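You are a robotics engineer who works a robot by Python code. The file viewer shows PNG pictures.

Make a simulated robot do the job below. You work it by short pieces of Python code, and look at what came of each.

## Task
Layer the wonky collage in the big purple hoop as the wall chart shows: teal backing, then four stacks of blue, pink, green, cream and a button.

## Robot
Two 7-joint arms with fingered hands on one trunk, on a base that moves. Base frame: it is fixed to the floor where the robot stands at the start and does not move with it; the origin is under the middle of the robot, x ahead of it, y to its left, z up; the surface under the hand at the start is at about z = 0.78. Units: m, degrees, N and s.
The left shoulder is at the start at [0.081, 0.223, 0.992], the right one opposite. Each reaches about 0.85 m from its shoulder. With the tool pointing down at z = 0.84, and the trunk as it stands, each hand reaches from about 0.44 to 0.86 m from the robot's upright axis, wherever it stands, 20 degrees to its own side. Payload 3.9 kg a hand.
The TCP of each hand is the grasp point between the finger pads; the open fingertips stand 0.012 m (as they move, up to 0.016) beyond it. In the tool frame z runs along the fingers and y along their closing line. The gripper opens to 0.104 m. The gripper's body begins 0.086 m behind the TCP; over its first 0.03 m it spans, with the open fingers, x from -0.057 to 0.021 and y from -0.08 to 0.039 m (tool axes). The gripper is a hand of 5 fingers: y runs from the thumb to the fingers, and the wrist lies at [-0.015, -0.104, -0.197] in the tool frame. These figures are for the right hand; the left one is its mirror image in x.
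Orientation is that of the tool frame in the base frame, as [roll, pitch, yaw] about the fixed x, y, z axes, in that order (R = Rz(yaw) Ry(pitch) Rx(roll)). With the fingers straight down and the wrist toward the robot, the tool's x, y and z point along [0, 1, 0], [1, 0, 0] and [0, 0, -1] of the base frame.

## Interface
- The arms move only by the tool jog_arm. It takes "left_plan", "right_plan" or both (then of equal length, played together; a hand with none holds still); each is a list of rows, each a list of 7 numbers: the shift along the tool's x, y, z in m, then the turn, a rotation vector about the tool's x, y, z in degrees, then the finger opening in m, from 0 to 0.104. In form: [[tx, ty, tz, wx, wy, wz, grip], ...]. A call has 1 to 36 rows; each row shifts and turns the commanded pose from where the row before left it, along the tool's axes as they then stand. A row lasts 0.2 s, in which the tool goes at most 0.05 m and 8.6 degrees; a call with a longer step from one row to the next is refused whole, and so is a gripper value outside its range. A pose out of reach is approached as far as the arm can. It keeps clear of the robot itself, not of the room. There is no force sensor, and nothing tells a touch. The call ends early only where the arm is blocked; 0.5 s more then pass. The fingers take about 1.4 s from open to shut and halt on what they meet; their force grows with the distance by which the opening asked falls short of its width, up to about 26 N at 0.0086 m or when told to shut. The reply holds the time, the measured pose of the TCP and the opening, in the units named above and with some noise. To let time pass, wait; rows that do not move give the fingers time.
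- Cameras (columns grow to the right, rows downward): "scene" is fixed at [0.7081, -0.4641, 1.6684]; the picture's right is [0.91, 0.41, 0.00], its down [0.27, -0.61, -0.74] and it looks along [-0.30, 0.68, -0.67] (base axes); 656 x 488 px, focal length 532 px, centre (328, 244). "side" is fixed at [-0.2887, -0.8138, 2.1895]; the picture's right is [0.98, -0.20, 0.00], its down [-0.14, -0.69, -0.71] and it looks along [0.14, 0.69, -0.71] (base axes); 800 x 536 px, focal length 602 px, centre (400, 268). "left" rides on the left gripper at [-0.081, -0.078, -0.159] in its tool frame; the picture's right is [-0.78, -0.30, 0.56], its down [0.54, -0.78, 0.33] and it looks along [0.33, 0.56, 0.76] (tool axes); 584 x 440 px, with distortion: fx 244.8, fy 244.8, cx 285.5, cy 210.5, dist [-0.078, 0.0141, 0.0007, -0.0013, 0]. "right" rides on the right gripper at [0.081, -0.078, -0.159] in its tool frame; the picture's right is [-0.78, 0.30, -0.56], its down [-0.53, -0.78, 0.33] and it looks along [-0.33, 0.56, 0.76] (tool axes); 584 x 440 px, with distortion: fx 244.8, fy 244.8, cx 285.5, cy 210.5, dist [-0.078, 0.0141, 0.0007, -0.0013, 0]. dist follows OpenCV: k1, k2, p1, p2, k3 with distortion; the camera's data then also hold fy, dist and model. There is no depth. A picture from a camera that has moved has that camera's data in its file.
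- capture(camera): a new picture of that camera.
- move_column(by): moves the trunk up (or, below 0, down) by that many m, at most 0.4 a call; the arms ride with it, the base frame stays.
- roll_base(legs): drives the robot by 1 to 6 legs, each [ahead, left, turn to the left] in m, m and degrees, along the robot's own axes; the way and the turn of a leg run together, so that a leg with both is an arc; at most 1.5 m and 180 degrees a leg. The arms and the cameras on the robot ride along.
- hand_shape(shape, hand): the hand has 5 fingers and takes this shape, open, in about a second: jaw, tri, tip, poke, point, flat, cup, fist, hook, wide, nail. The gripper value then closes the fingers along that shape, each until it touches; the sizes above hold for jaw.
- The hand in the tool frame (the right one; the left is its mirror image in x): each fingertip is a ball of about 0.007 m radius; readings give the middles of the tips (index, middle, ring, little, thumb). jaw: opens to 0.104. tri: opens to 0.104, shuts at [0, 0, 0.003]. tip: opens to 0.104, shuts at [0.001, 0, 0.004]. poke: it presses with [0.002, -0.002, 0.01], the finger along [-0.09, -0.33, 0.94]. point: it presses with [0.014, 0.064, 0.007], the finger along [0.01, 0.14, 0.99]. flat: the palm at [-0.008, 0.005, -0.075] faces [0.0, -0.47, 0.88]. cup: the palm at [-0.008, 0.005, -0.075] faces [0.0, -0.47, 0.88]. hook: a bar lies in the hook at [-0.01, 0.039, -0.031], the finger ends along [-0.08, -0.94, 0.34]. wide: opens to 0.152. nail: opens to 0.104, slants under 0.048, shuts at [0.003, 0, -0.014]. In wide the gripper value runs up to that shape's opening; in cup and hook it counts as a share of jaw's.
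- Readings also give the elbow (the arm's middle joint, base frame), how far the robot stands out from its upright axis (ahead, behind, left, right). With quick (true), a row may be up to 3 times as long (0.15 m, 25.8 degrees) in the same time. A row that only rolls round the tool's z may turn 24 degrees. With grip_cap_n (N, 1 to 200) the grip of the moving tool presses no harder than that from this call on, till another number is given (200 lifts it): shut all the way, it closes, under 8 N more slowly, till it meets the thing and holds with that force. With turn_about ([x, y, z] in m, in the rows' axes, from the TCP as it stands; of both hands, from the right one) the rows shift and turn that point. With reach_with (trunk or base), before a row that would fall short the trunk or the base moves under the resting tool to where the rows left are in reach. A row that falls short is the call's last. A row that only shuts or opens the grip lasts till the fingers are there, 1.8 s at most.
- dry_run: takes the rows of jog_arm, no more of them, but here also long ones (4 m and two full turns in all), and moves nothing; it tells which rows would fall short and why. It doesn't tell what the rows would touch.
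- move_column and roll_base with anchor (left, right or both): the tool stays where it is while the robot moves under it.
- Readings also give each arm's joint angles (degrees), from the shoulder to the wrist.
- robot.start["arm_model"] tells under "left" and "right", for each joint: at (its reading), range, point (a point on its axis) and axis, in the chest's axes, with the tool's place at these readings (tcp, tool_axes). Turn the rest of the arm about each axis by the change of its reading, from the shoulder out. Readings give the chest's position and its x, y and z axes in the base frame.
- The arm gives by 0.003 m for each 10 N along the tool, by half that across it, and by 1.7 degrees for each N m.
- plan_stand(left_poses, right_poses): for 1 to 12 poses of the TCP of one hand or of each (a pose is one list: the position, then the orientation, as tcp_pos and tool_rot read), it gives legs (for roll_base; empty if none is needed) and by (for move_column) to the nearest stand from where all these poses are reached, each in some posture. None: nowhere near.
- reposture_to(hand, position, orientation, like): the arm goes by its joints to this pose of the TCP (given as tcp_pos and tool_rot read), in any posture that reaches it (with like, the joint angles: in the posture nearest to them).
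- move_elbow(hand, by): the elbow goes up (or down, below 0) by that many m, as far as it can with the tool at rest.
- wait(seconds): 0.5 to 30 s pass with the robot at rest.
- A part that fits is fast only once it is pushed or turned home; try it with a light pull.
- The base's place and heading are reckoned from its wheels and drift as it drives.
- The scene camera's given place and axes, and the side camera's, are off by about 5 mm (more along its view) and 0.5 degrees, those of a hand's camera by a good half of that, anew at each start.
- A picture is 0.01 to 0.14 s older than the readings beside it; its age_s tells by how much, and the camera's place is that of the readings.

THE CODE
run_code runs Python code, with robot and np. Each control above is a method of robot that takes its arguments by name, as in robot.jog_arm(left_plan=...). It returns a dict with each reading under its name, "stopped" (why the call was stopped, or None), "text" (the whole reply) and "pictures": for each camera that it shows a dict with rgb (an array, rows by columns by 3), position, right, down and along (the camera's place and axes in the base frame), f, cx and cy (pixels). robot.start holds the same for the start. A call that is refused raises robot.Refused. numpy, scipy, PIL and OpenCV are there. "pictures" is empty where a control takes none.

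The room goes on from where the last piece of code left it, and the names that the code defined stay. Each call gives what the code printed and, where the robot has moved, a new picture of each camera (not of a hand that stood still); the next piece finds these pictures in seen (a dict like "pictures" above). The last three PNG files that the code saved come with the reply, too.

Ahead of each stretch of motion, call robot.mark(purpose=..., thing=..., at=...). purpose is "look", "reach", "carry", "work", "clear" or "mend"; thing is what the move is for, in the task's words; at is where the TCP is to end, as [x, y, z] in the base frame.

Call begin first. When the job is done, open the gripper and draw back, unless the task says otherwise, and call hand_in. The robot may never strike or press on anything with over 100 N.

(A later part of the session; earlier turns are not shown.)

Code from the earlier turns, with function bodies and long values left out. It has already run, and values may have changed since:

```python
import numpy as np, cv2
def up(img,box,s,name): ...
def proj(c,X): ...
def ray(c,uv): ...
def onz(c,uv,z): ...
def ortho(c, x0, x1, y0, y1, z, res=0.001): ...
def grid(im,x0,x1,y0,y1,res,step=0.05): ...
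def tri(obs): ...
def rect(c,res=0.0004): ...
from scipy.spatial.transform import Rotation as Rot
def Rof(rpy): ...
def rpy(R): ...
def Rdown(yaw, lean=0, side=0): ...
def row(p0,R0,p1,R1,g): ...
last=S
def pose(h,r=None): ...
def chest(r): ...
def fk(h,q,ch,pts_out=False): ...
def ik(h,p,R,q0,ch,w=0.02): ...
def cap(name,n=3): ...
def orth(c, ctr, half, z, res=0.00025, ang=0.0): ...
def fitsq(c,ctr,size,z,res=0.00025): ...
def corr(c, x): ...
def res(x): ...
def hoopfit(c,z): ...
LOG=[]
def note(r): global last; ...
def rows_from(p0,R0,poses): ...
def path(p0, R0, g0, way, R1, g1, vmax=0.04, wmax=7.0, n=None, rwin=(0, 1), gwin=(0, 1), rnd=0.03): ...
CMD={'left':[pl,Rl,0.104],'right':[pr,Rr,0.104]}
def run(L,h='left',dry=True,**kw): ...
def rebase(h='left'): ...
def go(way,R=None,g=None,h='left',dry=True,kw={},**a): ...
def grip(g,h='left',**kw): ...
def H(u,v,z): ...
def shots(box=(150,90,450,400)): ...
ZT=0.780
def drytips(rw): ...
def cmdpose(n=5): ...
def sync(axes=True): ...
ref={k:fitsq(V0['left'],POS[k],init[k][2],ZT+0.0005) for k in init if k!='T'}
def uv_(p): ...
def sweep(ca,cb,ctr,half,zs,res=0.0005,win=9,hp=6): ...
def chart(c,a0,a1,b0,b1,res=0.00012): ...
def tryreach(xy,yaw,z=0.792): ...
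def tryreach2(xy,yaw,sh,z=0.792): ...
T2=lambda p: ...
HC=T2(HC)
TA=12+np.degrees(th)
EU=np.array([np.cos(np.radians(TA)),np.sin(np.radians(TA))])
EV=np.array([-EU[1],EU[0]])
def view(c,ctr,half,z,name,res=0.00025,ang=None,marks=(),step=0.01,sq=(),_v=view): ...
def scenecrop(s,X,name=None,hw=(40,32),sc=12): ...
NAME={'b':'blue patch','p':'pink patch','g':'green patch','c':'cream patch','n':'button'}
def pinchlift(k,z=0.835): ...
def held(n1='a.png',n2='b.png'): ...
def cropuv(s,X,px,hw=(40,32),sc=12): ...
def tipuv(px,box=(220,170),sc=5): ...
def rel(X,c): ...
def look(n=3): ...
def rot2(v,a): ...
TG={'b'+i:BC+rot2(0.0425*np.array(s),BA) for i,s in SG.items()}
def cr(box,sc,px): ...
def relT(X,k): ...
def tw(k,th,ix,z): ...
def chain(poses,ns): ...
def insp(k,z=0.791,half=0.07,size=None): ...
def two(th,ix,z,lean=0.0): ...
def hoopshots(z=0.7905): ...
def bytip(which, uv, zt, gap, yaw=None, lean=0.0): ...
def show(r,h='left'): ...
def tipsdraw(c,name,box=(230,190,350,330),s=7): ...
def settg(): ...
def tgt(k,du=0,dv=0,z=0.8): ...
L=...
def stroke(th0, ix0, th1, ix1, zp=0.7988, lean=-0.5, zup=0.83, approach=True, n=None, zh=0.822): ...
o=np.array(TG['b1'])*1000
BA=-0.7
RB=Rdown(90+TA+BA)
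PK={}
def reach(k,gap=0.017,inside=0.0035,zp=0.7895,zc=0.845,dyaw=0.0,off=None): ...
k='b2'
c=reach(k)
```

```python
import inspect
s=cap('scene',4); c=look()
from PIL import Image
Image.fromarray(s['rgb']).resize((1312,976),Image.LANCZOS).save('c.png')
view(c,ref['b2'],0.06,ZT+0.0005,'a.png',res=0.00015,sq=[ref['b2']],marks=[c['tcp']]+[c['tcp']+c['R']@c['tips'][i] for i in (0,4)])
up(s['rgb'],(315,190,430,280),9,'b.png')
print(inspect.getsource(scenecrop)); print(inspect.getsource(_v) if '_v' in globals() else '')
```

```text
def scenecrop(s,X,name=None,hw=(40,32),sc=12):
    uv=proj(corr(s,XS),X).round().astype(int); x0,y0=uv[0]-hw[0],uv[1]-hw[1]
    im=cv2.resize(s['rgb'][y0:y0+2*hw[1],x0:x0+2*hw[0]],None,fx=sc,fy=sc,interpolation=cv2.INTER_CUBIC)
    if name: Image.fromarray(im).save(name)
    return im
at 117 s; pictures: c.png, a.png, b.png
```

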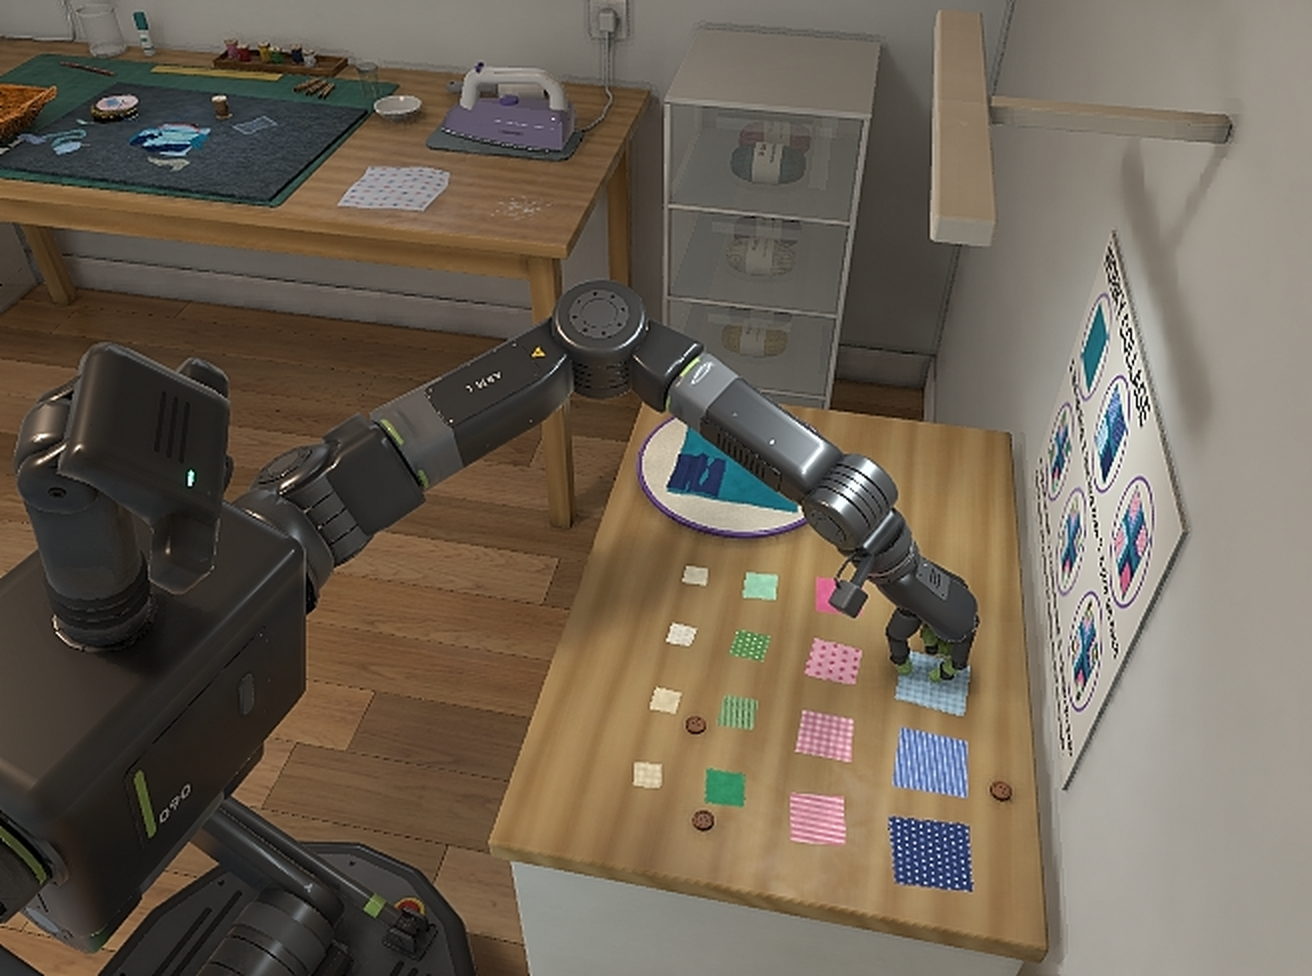

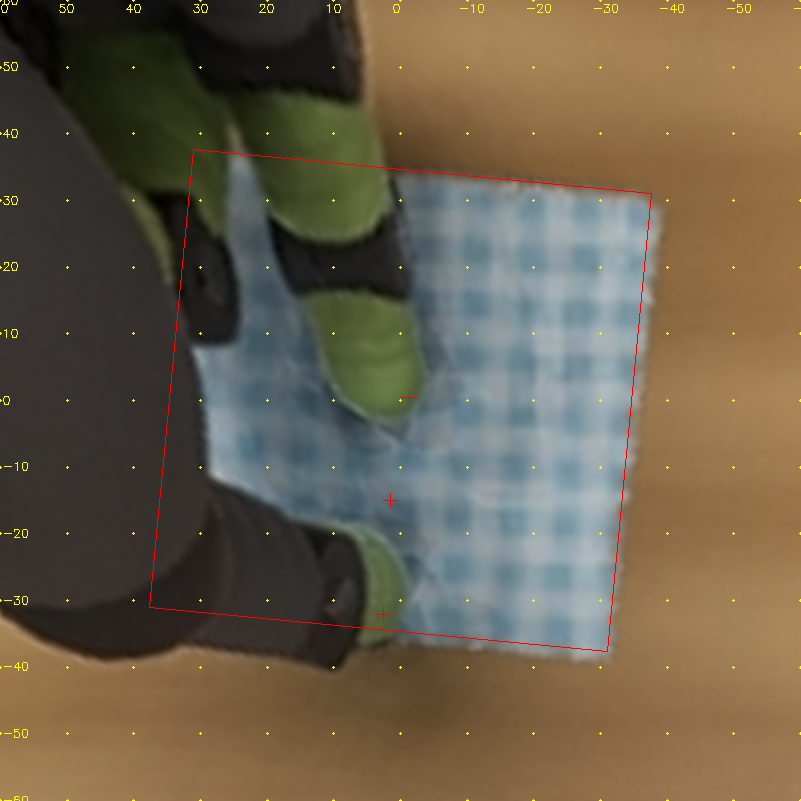

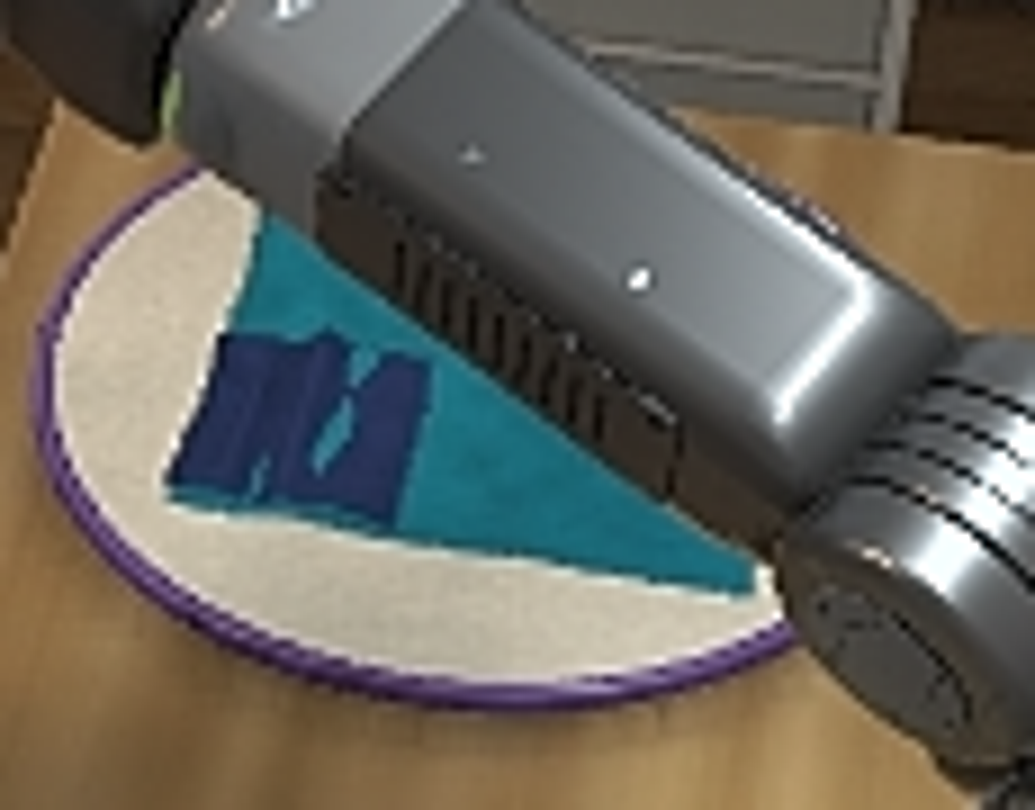

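```python
p,R,g=CMD['left']
r=run([(p,R,0.0),(p,R,0.0)],dry=False,grip_cap_n=10)
robot.mark(purpose='carry',thing=NAME['b'],at=H(*TG['b2'],0.803))
r=go([[p[0],p[1],0.845]],n=4)
c,s=held()
print(np.round(c['tips'][[0,4]]*1000,1))
```

```text
t 117.7 stop None tcp [0.6791 0.2872 0.7924] err [ 1.1 -0.3  2.9] rot [179.8, 0.0, 96.4] gap 0.0 ix [-1.8, 0.5, 3.2] mid [9.1, -4.5, -46.8] th [-0.3, -7.3, 3.4]
t 119.6 stop None tcp [0.6778 0.2874 0.8447] err [-0.2 -0.1 -0.3] rot [-179.8, -0.1, 96.5] gap 0.0 ix [-1.6, 3.4, 3.6] mid [9.0, -3.8, -53.5] th [1.7, -4.8, 2.9]
[[-1.6  3.4  3.6]
 [ 1.7 -4.8  2.9]]
at 124 s; pictures: scene, left, side, a.png, b.png
```

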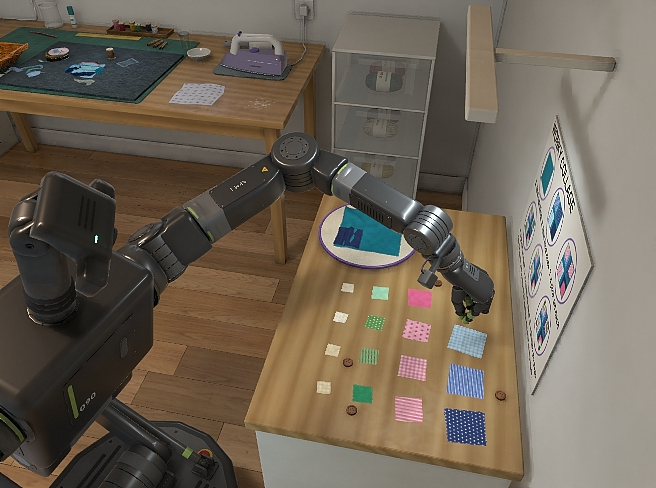

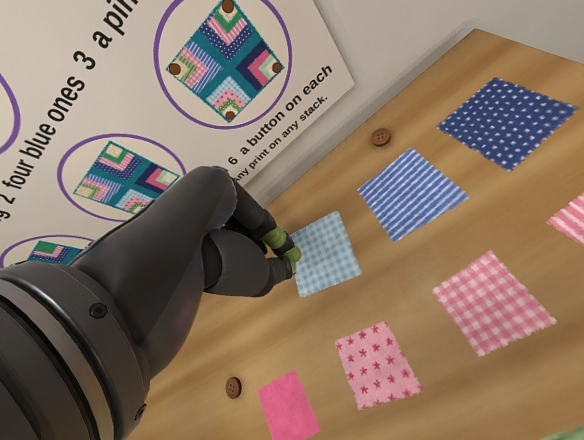

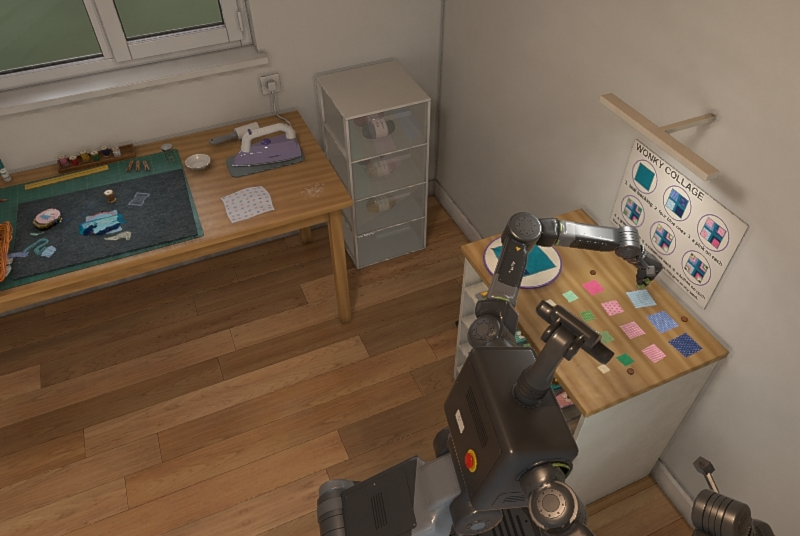

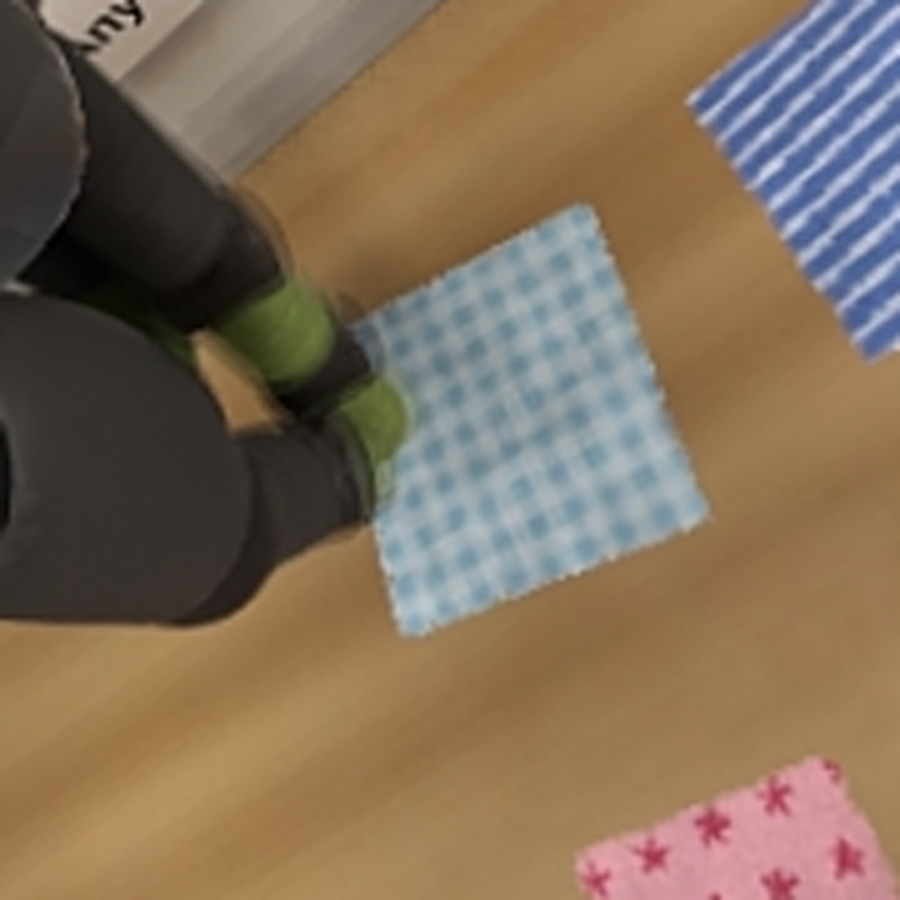

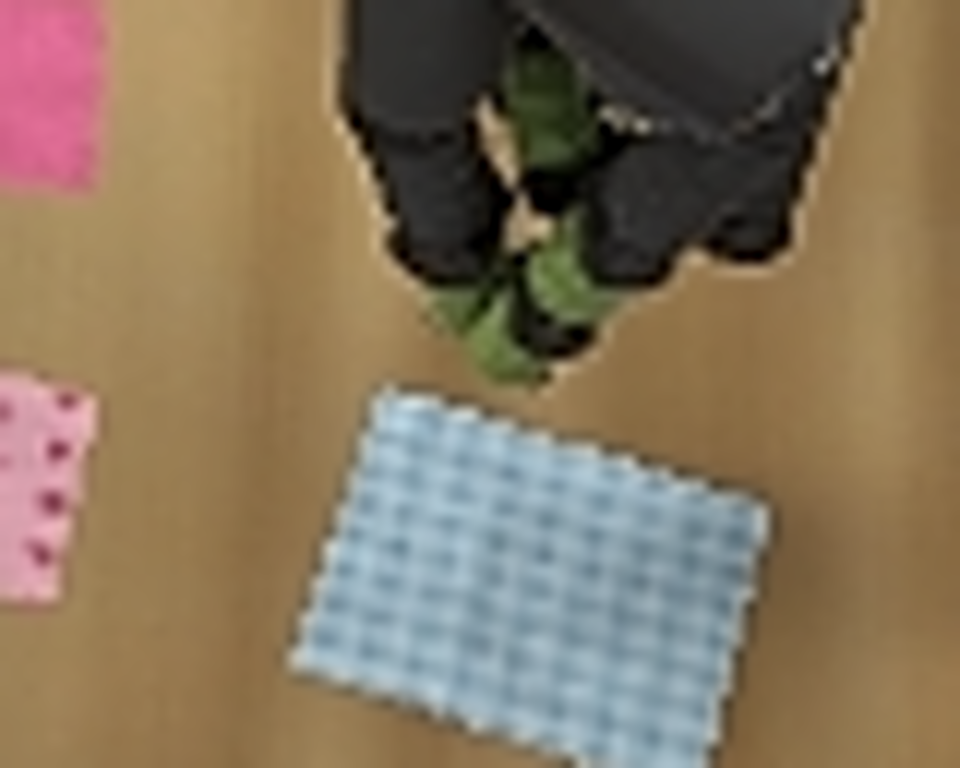

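```python
view(c,ref['b2'],0.06,ZT+0.0005,'a.png',res=0.00015,sq=[ref['b2']])
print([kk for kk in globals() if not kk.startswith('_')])
print(last['text'])
```

```text
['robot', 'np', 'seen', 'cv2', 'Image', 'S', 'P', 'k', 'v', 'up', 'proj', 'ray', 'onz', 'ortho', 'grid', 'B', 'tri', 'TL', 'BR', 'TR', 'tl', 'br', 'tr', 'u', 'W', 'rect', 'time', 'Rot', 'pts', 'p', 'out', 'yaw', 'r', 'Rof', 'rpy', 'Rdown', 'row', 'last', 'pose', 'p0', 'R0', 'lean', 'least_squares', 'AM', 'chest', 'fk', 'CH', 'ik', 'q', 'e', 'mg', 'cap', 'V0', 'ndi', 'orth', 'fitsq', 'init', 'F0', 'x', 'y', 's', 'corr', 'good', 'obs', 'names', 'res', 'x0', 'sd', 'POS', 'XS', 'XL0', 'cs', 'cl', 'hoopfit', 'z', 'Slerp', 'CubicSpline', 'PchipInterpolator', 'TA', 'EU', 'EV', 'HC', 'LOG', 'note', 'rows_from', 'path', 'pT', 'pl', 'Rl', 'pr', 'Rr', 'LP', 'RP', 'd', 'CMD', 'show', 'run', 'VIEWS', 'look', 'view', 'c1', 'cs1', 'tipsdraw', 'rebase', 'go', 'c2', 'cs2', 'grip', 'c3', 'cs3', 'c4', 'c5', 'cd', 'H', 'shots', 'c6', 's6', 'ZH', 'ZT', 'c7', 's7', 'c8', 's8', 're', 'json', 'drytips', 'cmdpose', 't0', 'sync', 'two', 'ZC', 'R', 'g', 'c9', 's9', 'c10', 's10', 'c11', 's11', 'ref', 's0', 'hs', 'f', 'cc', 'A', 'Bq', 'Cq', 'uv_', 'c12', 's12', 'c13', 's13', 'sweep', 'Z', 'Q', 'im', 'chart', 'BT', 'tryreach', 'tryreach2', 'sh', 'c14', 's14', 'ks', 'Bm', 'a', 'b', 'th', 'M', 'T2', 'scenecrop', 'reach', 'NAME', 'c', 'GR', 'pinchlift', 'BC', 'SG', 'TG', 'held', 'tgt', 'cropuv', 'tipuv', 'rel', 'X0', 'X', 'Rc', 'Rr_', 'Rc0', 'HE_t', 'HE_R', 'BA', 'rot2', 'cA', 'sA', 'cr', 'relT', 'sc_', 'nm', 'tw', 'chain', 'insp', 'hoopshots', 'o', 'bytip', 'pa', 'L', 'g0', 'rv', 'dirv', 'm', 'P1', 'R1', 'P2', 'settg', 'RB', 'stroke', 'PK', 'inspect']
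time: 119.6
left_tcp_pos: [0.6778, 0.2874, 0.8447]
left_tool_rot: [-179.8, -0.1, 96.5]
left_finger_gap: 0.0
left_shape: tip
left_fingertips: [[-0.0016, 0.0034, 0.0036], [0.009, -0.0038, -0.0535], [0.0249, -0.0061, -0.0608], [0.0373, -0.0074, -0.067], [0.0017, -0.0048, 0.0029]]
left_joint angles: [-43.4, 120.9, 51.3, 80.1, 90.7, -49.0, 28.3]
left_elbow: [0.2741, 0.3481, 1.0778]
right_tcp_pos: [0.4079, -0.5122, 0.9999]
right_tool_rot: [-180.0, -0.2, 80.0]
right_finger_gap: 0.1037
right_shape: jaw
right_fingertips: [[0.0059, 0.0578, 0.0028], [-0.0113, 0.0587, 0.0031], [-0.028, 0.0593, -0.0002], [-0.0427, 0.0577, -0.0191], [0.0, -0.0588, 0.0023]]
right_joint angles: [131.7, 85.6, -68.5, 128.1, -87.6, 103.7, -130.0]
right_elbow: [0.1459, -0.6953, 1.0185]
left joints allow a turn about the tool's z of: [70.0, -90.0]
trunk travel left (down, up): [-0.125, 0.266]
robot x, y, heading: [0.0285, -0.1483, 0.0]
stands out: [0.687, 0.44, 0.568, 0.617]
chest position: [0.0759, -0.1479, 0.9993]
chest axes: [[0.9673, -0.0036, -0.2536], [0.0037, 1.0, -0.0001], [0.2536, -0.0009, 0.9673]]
at 124 s; pictures: a.png
```

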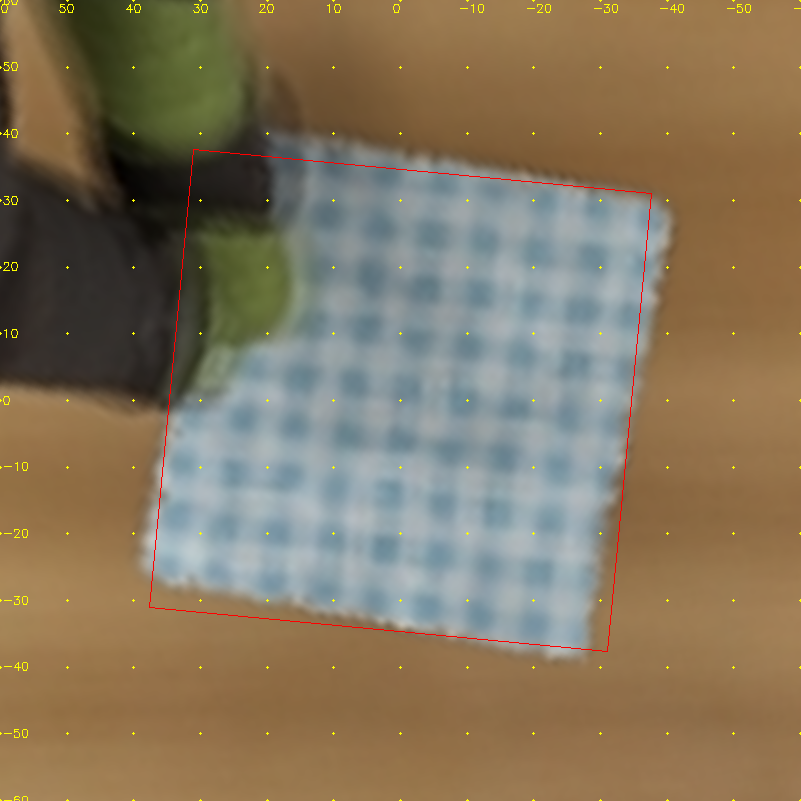

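```python
print(len(LOG), type(LOG[0]))
for e in LOG:
    try:
        t=e['time']; f=np.array(e['left_fingertips'])*1000
        print(t, np.round(e['left_tcp_pos'],4), e['left_tool_rot'], e['left_finger_gap'], e.get('left_shape'), np.round(f[0],1), np.round(f[1],1), np.round(f[4],1))
    except Exception as ex: print(ex, e); break
```

```text
55 <class 'dict'>
0.9 [0.3487 0.424  1.0034] [-179.9, 0.1, 90.1] 0.1031 tip [-0.7 57.5  3.3] [  9.6  -4.8 -42.5] [ -0.2 -58.9   2.3]
5.0 [0.5658 0.556  0.8373] [-180.0, -0.2, 101.7] 0.0267 tip [-0.3 20.2  4. ] [  9.4  -3.1 -47.4] [  0.2 -21.2   3.4]
6.4 [0.5713 0.5593 0.799 ] [-179.8, -0.1, 102.3] 0.0267 tip [-0.3 20.2  4. ] [  9.4  -3.1 -47.4] [  0.2 -21.2   3.4]
7.1 [0.5711 0.5592 0.7936] [-179.8, -0.1, 102.3] 0.0267 tip [-0.3 20.2  4. ] [  9.4  -3.1 -47.4] [  0.2 -21.2   3.4]
7.7 [0.5715 0.5597 0.7915] [-179.9, -0.1, 102.3] 0.0267 tip [-0.3 20.2  4. ] [  9.4  -3.1 -47.4] [  0.2 -21.2   3.4]
8.5 [0.5723 0.5594 0.7935] [179.6, -0.1, 102.3] 0.0079 tip [-1.1 13.7  5.2] [  9.4  -3.1 -47.4] [ -0.2 -13.2   2.9]
11.7 [0.5602 0.5584 0.8322] [-179.9, 0.0, 102.4] 0.0 tip [-1.4  5.5  3.5] [  8.7  -1.9 -57.7] [ 0.  -7.3  4.6]
13.2 [0.5499 0.5564 0.8858] [-179.9, 0.0, 102.4] 0.0 tip [-0.8  5.5  3.8] [  8.7  -1.9 -57.7] [ 0.  -7.3  4.6]
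17.5 [0.3671 0.5191 0.8581] [179.9, 0.0, 102.4] 0.0 tip [-0.8  5.5  3.8] [  8.7  -1.9 -57.7] [ 0.  -7.3  4.6]
19.1 [0.3592 0.5283 0.8233] [179.8, 0.0, 102.3] 0.0 tip [-0.8  5.5  3.8] [  8.7  -1.9 -57.7] [ 0.  -7.3  4.6]
20.3 [0.3409 0.5255 0.8128] [179.8, -0.1, 102.4] 0.0 tip [-0.8  5.5  3.8] [  8.7  -1.9 -57.7] [ 0.  -7.3  4.6]
21.7 [0.3412 0.5256 0.8129] [179.8, -0.1, 102.4] 0.0303 tip [ 0.1 23.   4. ] [  8.5  -3.  -48.2] [ -0.4 -23.5   3.1]
23.1 [0.3397 0.5247 0.861 ] [179.9, 0.0, 102.4] 0.0302 tip [ 0.2 22.   3.9] [  8.6  -4.2 -47.7] [ -0.4 -23.5   3.1]
25.3 [0.3788 0.4924 0.8075] [-179.8, 0.0, 78.2] 0.0817 tip [-0.1 47.4  3.6] [  8.9  -2.9 -46.6] [ -0.1 -48.3   2.4]
26.2 [0.3783 0.4922 0.8015] [179.8, -0.1, 78.3] 0.0802 tip [-0.1 47.4  3.6] [  8.9  -2.9 -46.6] [ -0.1 -48.3   2.4]
27.9 [0.3768 0.4784 0.8009] [-179.9, -0.2, 85.2] 0.0908 tip [ 0.2 51.5  3.6] [  8.9  -2.9 -46.6] [ -0.1 -52.4   3.7]
30.5 [0.3242 0.5725 0.8504] [-179.7, 0.0, 101.8] 0.0268 tip [-0.8 18.1  2.6] [  8.4  -3.3 -47.1] [  0.3 -18.    2.3]
32.8 [0.3938 0.5635 0.8017] [179.8, -0.2, 88.1] 0.0809 tip [ 0.5 46.7  4.2] [  8.4  -3.3 -47.1] [ -0.3 -47.7   3.8]
34.9 [0.3806 0.5963 0.8003] [179.8, -0.1, 98.6] 0.0765 tip [-1.  46.5  2.9] [  8.4  -3.3 -47.1] [  0.8 -47.9   2.6]
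36.7 [0.4067 0.5719 0.8646] [179.9, -0.1, 102.0] 0.0329 tip [ 0.3 22.3  4.6] [  8.4  -3.3 -47.1] [ -0.1 -24.4   3.1]
38.5 [0.4398 0.4216 0.8655] [179.8, -0.1, 101.7] 0.0293 tip [ 0.2 22.2  3.8] [  8.4  -3.3 -47.1] [  0.4 -22.7   3. ]
40.9 [0.6729 0.3854 0.7929] [179.8, 0.2, 104.3] 0.0175 tip [-0.3 15.2  4.7] [  8.4  -3.3 -47.1] [  0.1 -16.6   2.3]
41.9 [0.6735 0.3842 0.7928] [179.7, 0.2, 104.2] 0.0 tip [-0.9  6.5  5.1] [  8.4  -3.3 -47.1] [ 0.4 -8.3  4.2]
43.9 [0.6717 0.3846 0.8334] [179.9, 0.2, 104.2] 0.0 tip [-1.3  5.7  4.1] [  8.8  -2.1 -58.8] [ 0.7 -6.8  4. ]
46.6 [0.3795 0.48   0.8297] [179.9, -0.1, 101.3] 0.0 tip [-1.3  5.7  4.1] [  8.8  -2.1 -58.8] [ 0.1 -7.4  4.3]
48.3 [0.3465 0.4758 0.833 ] [-179.8, 0.0, 101.3] 0.0 tip [-1.3  5.7  4.1] [  8.8  -2.1 -58.8] [ 0.1 -7.4  4.3]
50.0 [0.3468 0.4759 0.8332] [-179.8, 0.0, 101.3] 0.0356 tip [-0.9 25.6  4.4] [  9.   -4.2 -47. ] [ -0.1 -25.1   2.1]
51.5 [0.3468 0.4759 0.8332] [-179.8, 0.0, 101.3] 0.0356 tip [-0.9 25.6  4.4] [  9.   -4.2 -47. ] [ -0.1 -25.1   2.1]
53.3 [0.37   0.4746 0.801 ] [179.9, 0.1, 101.9] 0.0363 tip [-0.3 25.9  4.4] [  9.   -4.2 -47. ] [  0.  -28.2   3.1]
55.5 [0.3819 0.4792 0.8013] [-179.8, 0.0, 101.8] 0.0302 tip [-0.3 21.9  3.5] [  9.   -4.2 -47. ] [  0.  -22.    3.5]
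57.0 [0.3731 0.4777 0.8015] [179.9, 0.1, 101.8] 0.051 tip [ 0.9 30.2  4.4] [  9.   -4.2 -47. ] [  0.3 -36.    3.3]
59.6 [0.3739 0.4779 0.8005] [-179.7, -0.1, 101.7] 0.0754 tip [ 0.1 44.2  4. ] [  9.1  -4.1 -48.2] [  0.5 -44.3   2.9]
62.8 [0.3553 0.4752 0.7973] [-179.6, 0.0, 101.9] 0.1 tip [ 0.3 60.7  0.8] [  8.7  -3.8 -47.2] [ -0.6 -59.8   1.1]
65.2 [0.3154 0.4657 0.8242] [167.9, -0.1, 101.9] 0.0127 tip [-0.7  7.   3. ] [  8.7  -3.8 -47.2] [ -1.6 -14.3   2.6]
67.3 [0.3023 0.4635 0.8038] [167.8, -0.2, 101.9] 0.0074 tip [-1.2 10.7  4.3] [  8.7  -3.8 -47.2] [  0.2 -11.    1.9]
69.1 [0.2968 0.4616 0.8011] [179.8, -0.2, 101.9] 0.0095 tip [-1.1 11.1  3.8] [  8.7  -3.8 -47.2] [  1.  -11.9   3.9]
70.3 [0.2973 0.4612 0.7997] [179.9, -0.1, 101.8] 0.0056 tip [-2.4  3.8  1.9] [  9.3  -3.3 -56.3] [ 2.9 -3.9  0.7]
72.3 [0.331  0.4694 0.8621] [-180.0, -0.1, 101.8] 0.0 tip [ -4.5 -10.2  -1.2] [  8.5  -3.8 -52.2] [ 7.   5.1 -1.3]
73.3 [0.3309 0.4693 0.862 ] [-180.0, -0.2, 101.8] 0.0949 tri [-7.2 52.3  5.3] [ 9.  53.1  4. ] [  1.8 -52.7   3.2]
76.0 [0.2931 0.4674 0.8121] [179.9, -0.1, 59.7] 0.0116 tri [-7.4 11.6  4.4] [ 8.6 12.4  3.4] [ -0.3 -12.6   3.7]
76.8 [0.2948 0.465  0.8013] [179.8, -0.2, 59.8] 0.0117 tri [-7.4 11.6  4.5] [ 8.6 12.4  3.4] [  1.5 -13.    2.7]
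78.0 [0.2952 0.4649 0.8013] [-180.0, -0.3, 59.8] 0.0001 tri [-9.   2.1  4.5] [7.6 2.1 5.7] [-0.1 -9.2  3.6]
82.7 [0.3462 0.4778 0.8673] [-179.9, 0.2, 100.5] 0.0001 tri [-9.6  2.3  3.8] [8.6 0.9 3.6] [-0.5 -2.6  1.9]
89.5 [0.346  0.4778 0.8672] [-179.9, 0.2, 100.5] 0.0953 tip [-1.5 54.9  4.5] [  8.7  -4.7 -46.1] [  0.3 -56.5   3. ]
92.6 [0.298 0.464 0.816] [179.9, 0.1, 55.6] 0.0198 tip [-1.5 15.6  4.2] [  8.6  -4.1 -47.8] [ -0.2 -17.2   3.1]
93.7 [0.3003 0.46   0.8002] [179.9, 0.0, 55.6] 0.0191 tip [-1.4  8.4  2. ] [  7.9  -3.6 -48.9] [-0.6 -9.8  0.7]
95.5 [0.3005 0.4611 0.8238] [179.8, 0.1, 55.7] 0.0105 tip [-2.   7.3  2.5] [  8.2  -1.8 -59.6] [-1.1 -7.5  1.5]
104.0 [0.3631 0.4794 0.8576] [-179.8, -0.2, 100.6] 0.0105 tip [-2.   7.3  2.5] [  8.2  -1.8 -59.6] [ 0.5 -7.2  1.1]
106.9 [0.3432 0.4775 0.8149] [179.9, 0.0, 99.0] 0.0105 tip [-2.   7.3  2.5] [  8.2  -1.8 -59.6] [ 0.5 -7.2  1.1]
108.0 [0.3472 0.481  0.8003] [179.9, 0.0, 99.0] 0.0105 tip [-2.   7.3  2.5] [  8.2  -1.8 -59.6] [ 0.5 -7.2  1.1]
110.0 [0.3419 0.4802 0.8285] [179.9, 0.0, 99.0] 0.0318 tip [-1.  22.9  3.8] [  8.6  -4.1 -48.1] [ -0.4 -22.5   3. ]
113.2 [0.3583 0.5057 0.8446] [-179.7, 0.1, 101.7] 0.0642 tip [-0.4 39.4  4.3] [  8.6  -4.1 -48.1] [  0.1 -41.1   2.9]
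116.7 [0.6788 0.287  0.7921] [-179.8, 0.0, 96.5] 0.0177 tip [-1.4 15.6  3.7] [  9.   -3.1 -47.1] [ -0.5 -17.2   2.7]
117.7 [0.6791 0.2872 0.7924] [179.8, 0.0, 96.4] 0.0 tip [-1.8  0.5  3.2] [  9.1  -4.5 -46.8] [-0.3 -7.3  3.4]
119.6 [0.6778 0.2874 0.8447] [-179.8, -0.1, 96.5] 0.0 tip [-1.6  3.4  3.6] [  9.   -3.8 -53.5] [ 1.7 -4.8  2.9]
at 124 s; pictures: none, as the robot has not moved
```

```python
xy=ref['b2'][:2]+0.00135*EU-0.00075*EV
ref['b2']=np.array([xy[0],xy[1],0.8,0.0688])
def reach(k,gap=0.022,inside=0.005,zp=0.7895,zc=0.845,dyaw=0.0,off=None,purpose='reach',lean=0.0,side=0.0,pic=True):
    x,y,an,sz=ref[k]; a=np.radians(an+dyaw); e=np.array([np.cos(a),np.sin(a)]); l=np.array([-e[1],e[0]])
    d=-sz/2+inside+(gap+0.0145)/2 if off is None else off
    xy=np.array([x,y])+d*e+side*l; p0=CMD['left'][0]; PK[k]=d
    robot.mark(purpose=purpose,thing=NAME[k[0]],at=[float(xy[0]),float(xy[1]),0.7915])
    way=[[*xy,zc-0.012],[*xy,zp+0.006]]
    if p0[2]<zc-0.012: way=[[p0[0],p0[1],zc]]+way
    L=[(p,R,gap) for p,R,_ in path(*CMD['left'],way,Rdown(90+an+dyaw,lean),gap,rwin=(0.05,0.8),vmax=0.045,n=None if np.linalg.norm(p0[:2]-xy)>0.08 else 4)]
    L+=[(np.array([*xy,zp+0.002]),L[-1][1],gap),(np.array([*xy,zp]),L[-1][1],gap)]
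    r=run(L,grip_cap_n=200)
    c=look(); view(c,ref[k],max(0.035,sz*0.85),ZT+0.0005,'a.png',res=max(0.035,sz*0.85)/400,sq=[ref[k]],marks=[c['tcp']]+[c['tcp']+c['R']@c['tips'][i] for i in (0,4)])
    return c
c=reach('b2',gap=0.022,inside=0.005,purpose='mend')
```

```text
t 126.5 stop None tcp [0.6837 0.2882 0.7929] err [ 0.1 -0.4  3.4] rot [179.9, -0.2, 90.8] gap 0.0217 ix [-0.5, 17.3, 3.7] mid [8.7, -4.3, -47.3] th [0.1, -19.6, 2.3]
at 127 s; pictures: scene, left, side, a.png
```

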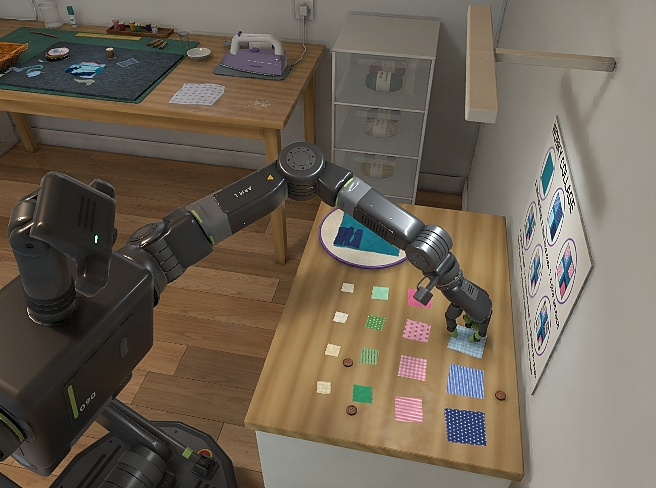

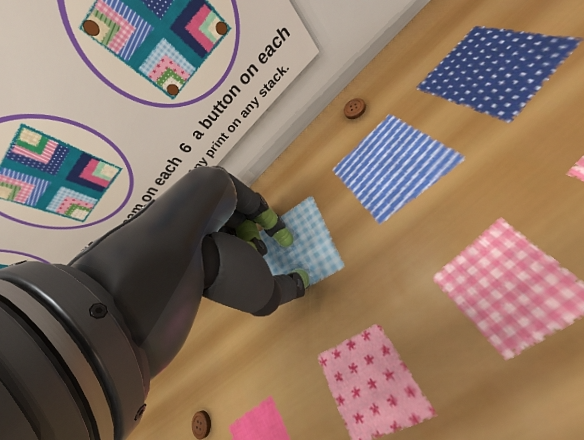

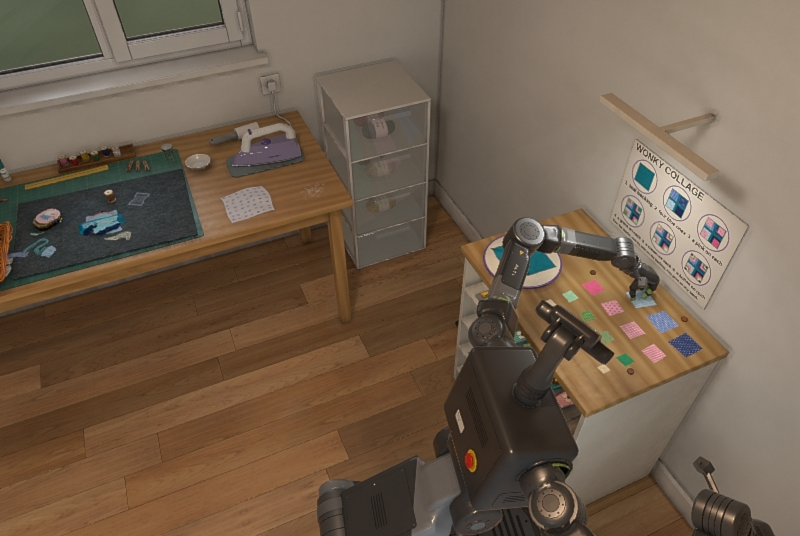

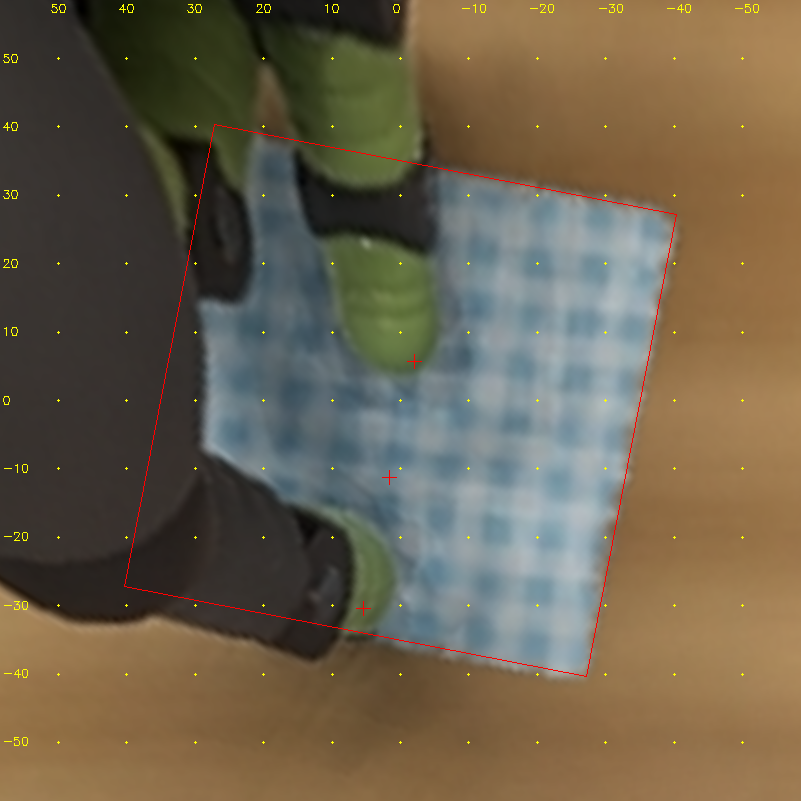

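```python
p,R,g=CMD['left']
r=run([(p,R,0.0),(p,R,0.0)],dry=False)
c=look(); view(c,ref[k],0.058,ZT+0.0005,'a.png',res=0.058/400,sq=[ref[k]],marks=[c['tcp']]+[c['tcp']+c['R']@c['tips'][i] for i in (0,4)])
s=cap('scene',4); scenecrop(s,c['tcp'],'b.png');
print(s and c['keys'])
```

```text
t 127.5 stop None tcp [0.6839 0.2879 0.7932] err [ 0.3 -0.7  3.7] rot [179.9, -0.2, 90.8] gap 0.0014 ix [-0.6, 8.2, 4.3] mid [8.7, -4.3, -47.3] th [-0.9, -9.8, 3.2]
['stopped', 'text', 'taken', 'pictures']
at 129 s; pictures: scene, left, side, a.png, b.png
```

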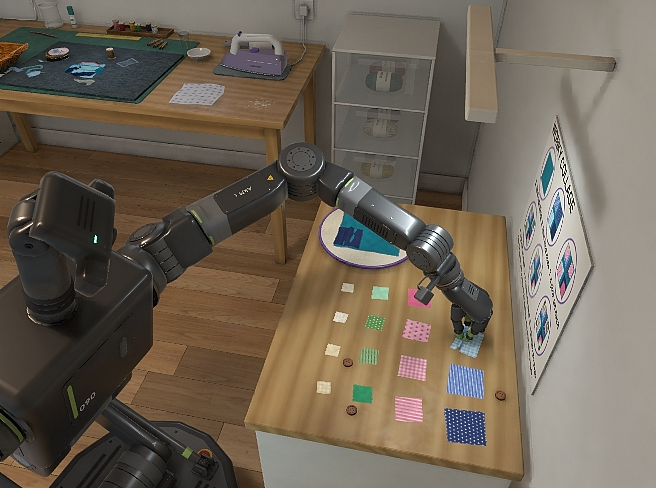

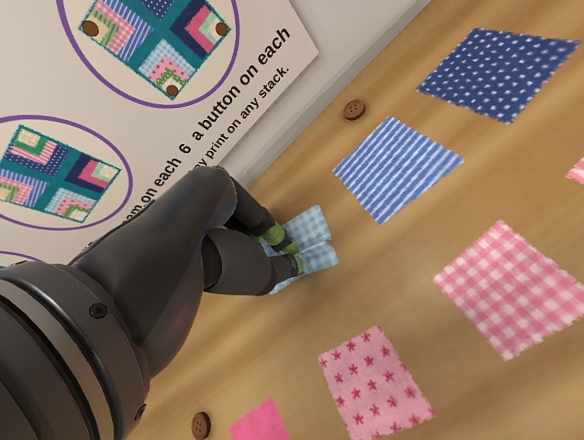

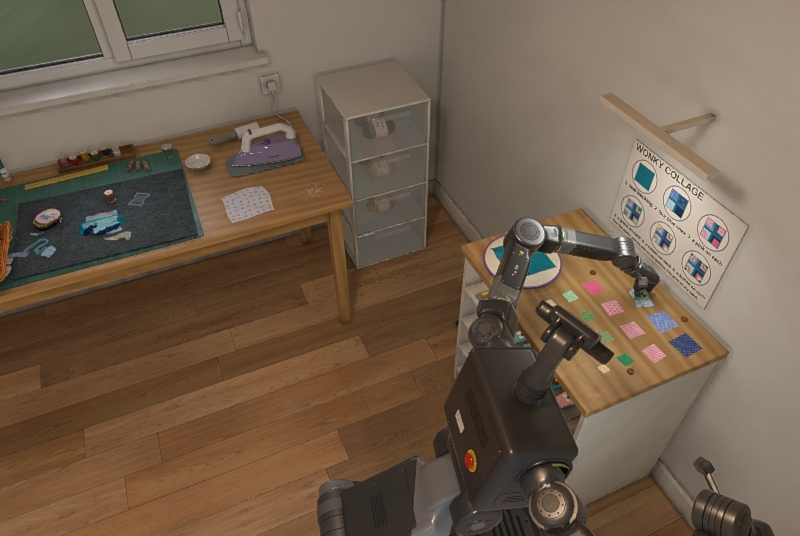

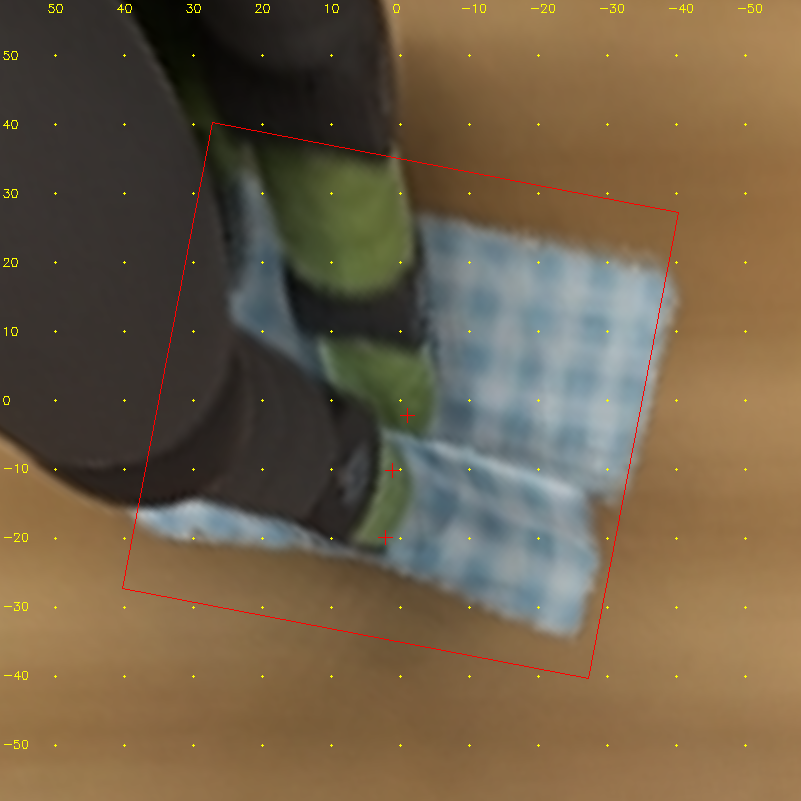

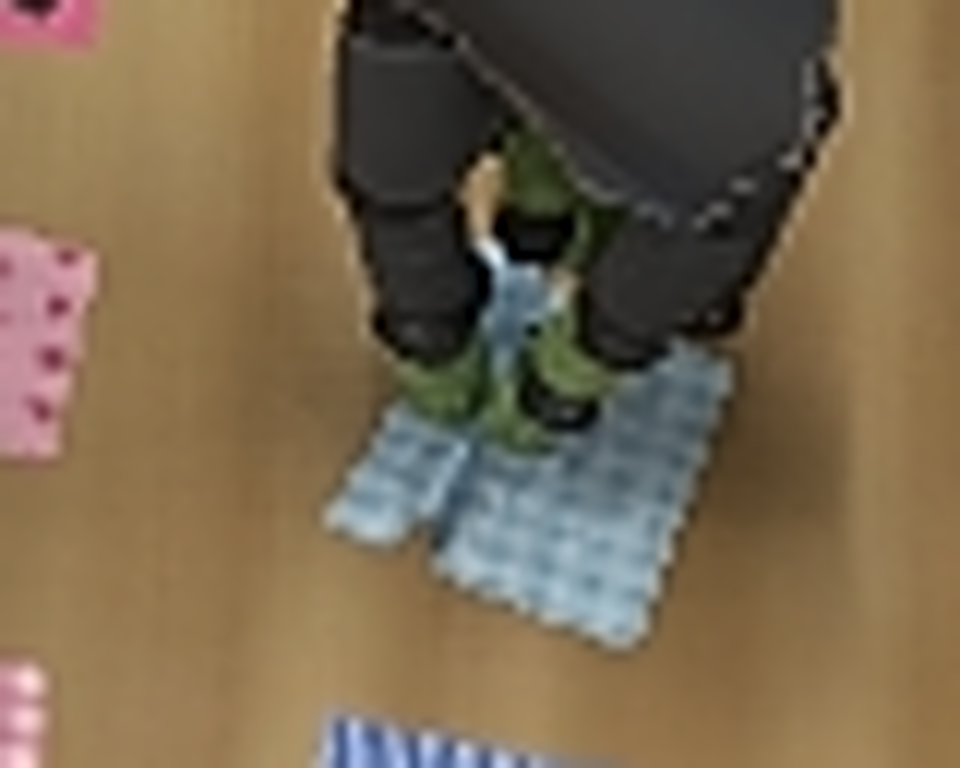

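```python
p,R,g=CMD['left']
robot.mark(purpose='carry',thing=NAME['b'],at=[float(v) for v in tgt(k,-0.002,0,0.801)])
RB=Rdown(90+TA+BA)
r=go([[p[0],p[1],0.852],tgt(k,0.075,0,0.856),tgt(k,0.034,0,0.843)],RB,0.0,rwin=(0.1,0.8),vmax=0.042)
c,s=held(); print(np.round(c['tips'][[0,4]]*1000,1))
view(c,tgt(k),0.07,0.791,'c.png',res=0.07/430,sq=[(*tgt(k)[:2],TA+BA,ref[k][3])],marks=[c['tcp']])
```

```text
t 132.4 stop None tcp [0.3705 0.5704 0.8422] err [-1.5 -0.3 -0.8] rot [179.9, 0.0, 101.4] gap 0.0 ix [-0.9, 6.2, 5.6] mid [9.0, -2.1, -59.3] th [0.0, -7.0, 3.3]
[[-0.9  6.2  5.6]
 [ 0.  -7.   3.3]]
at 133 s; pictures: scene, left, side, a.png, b.png, c.png
```

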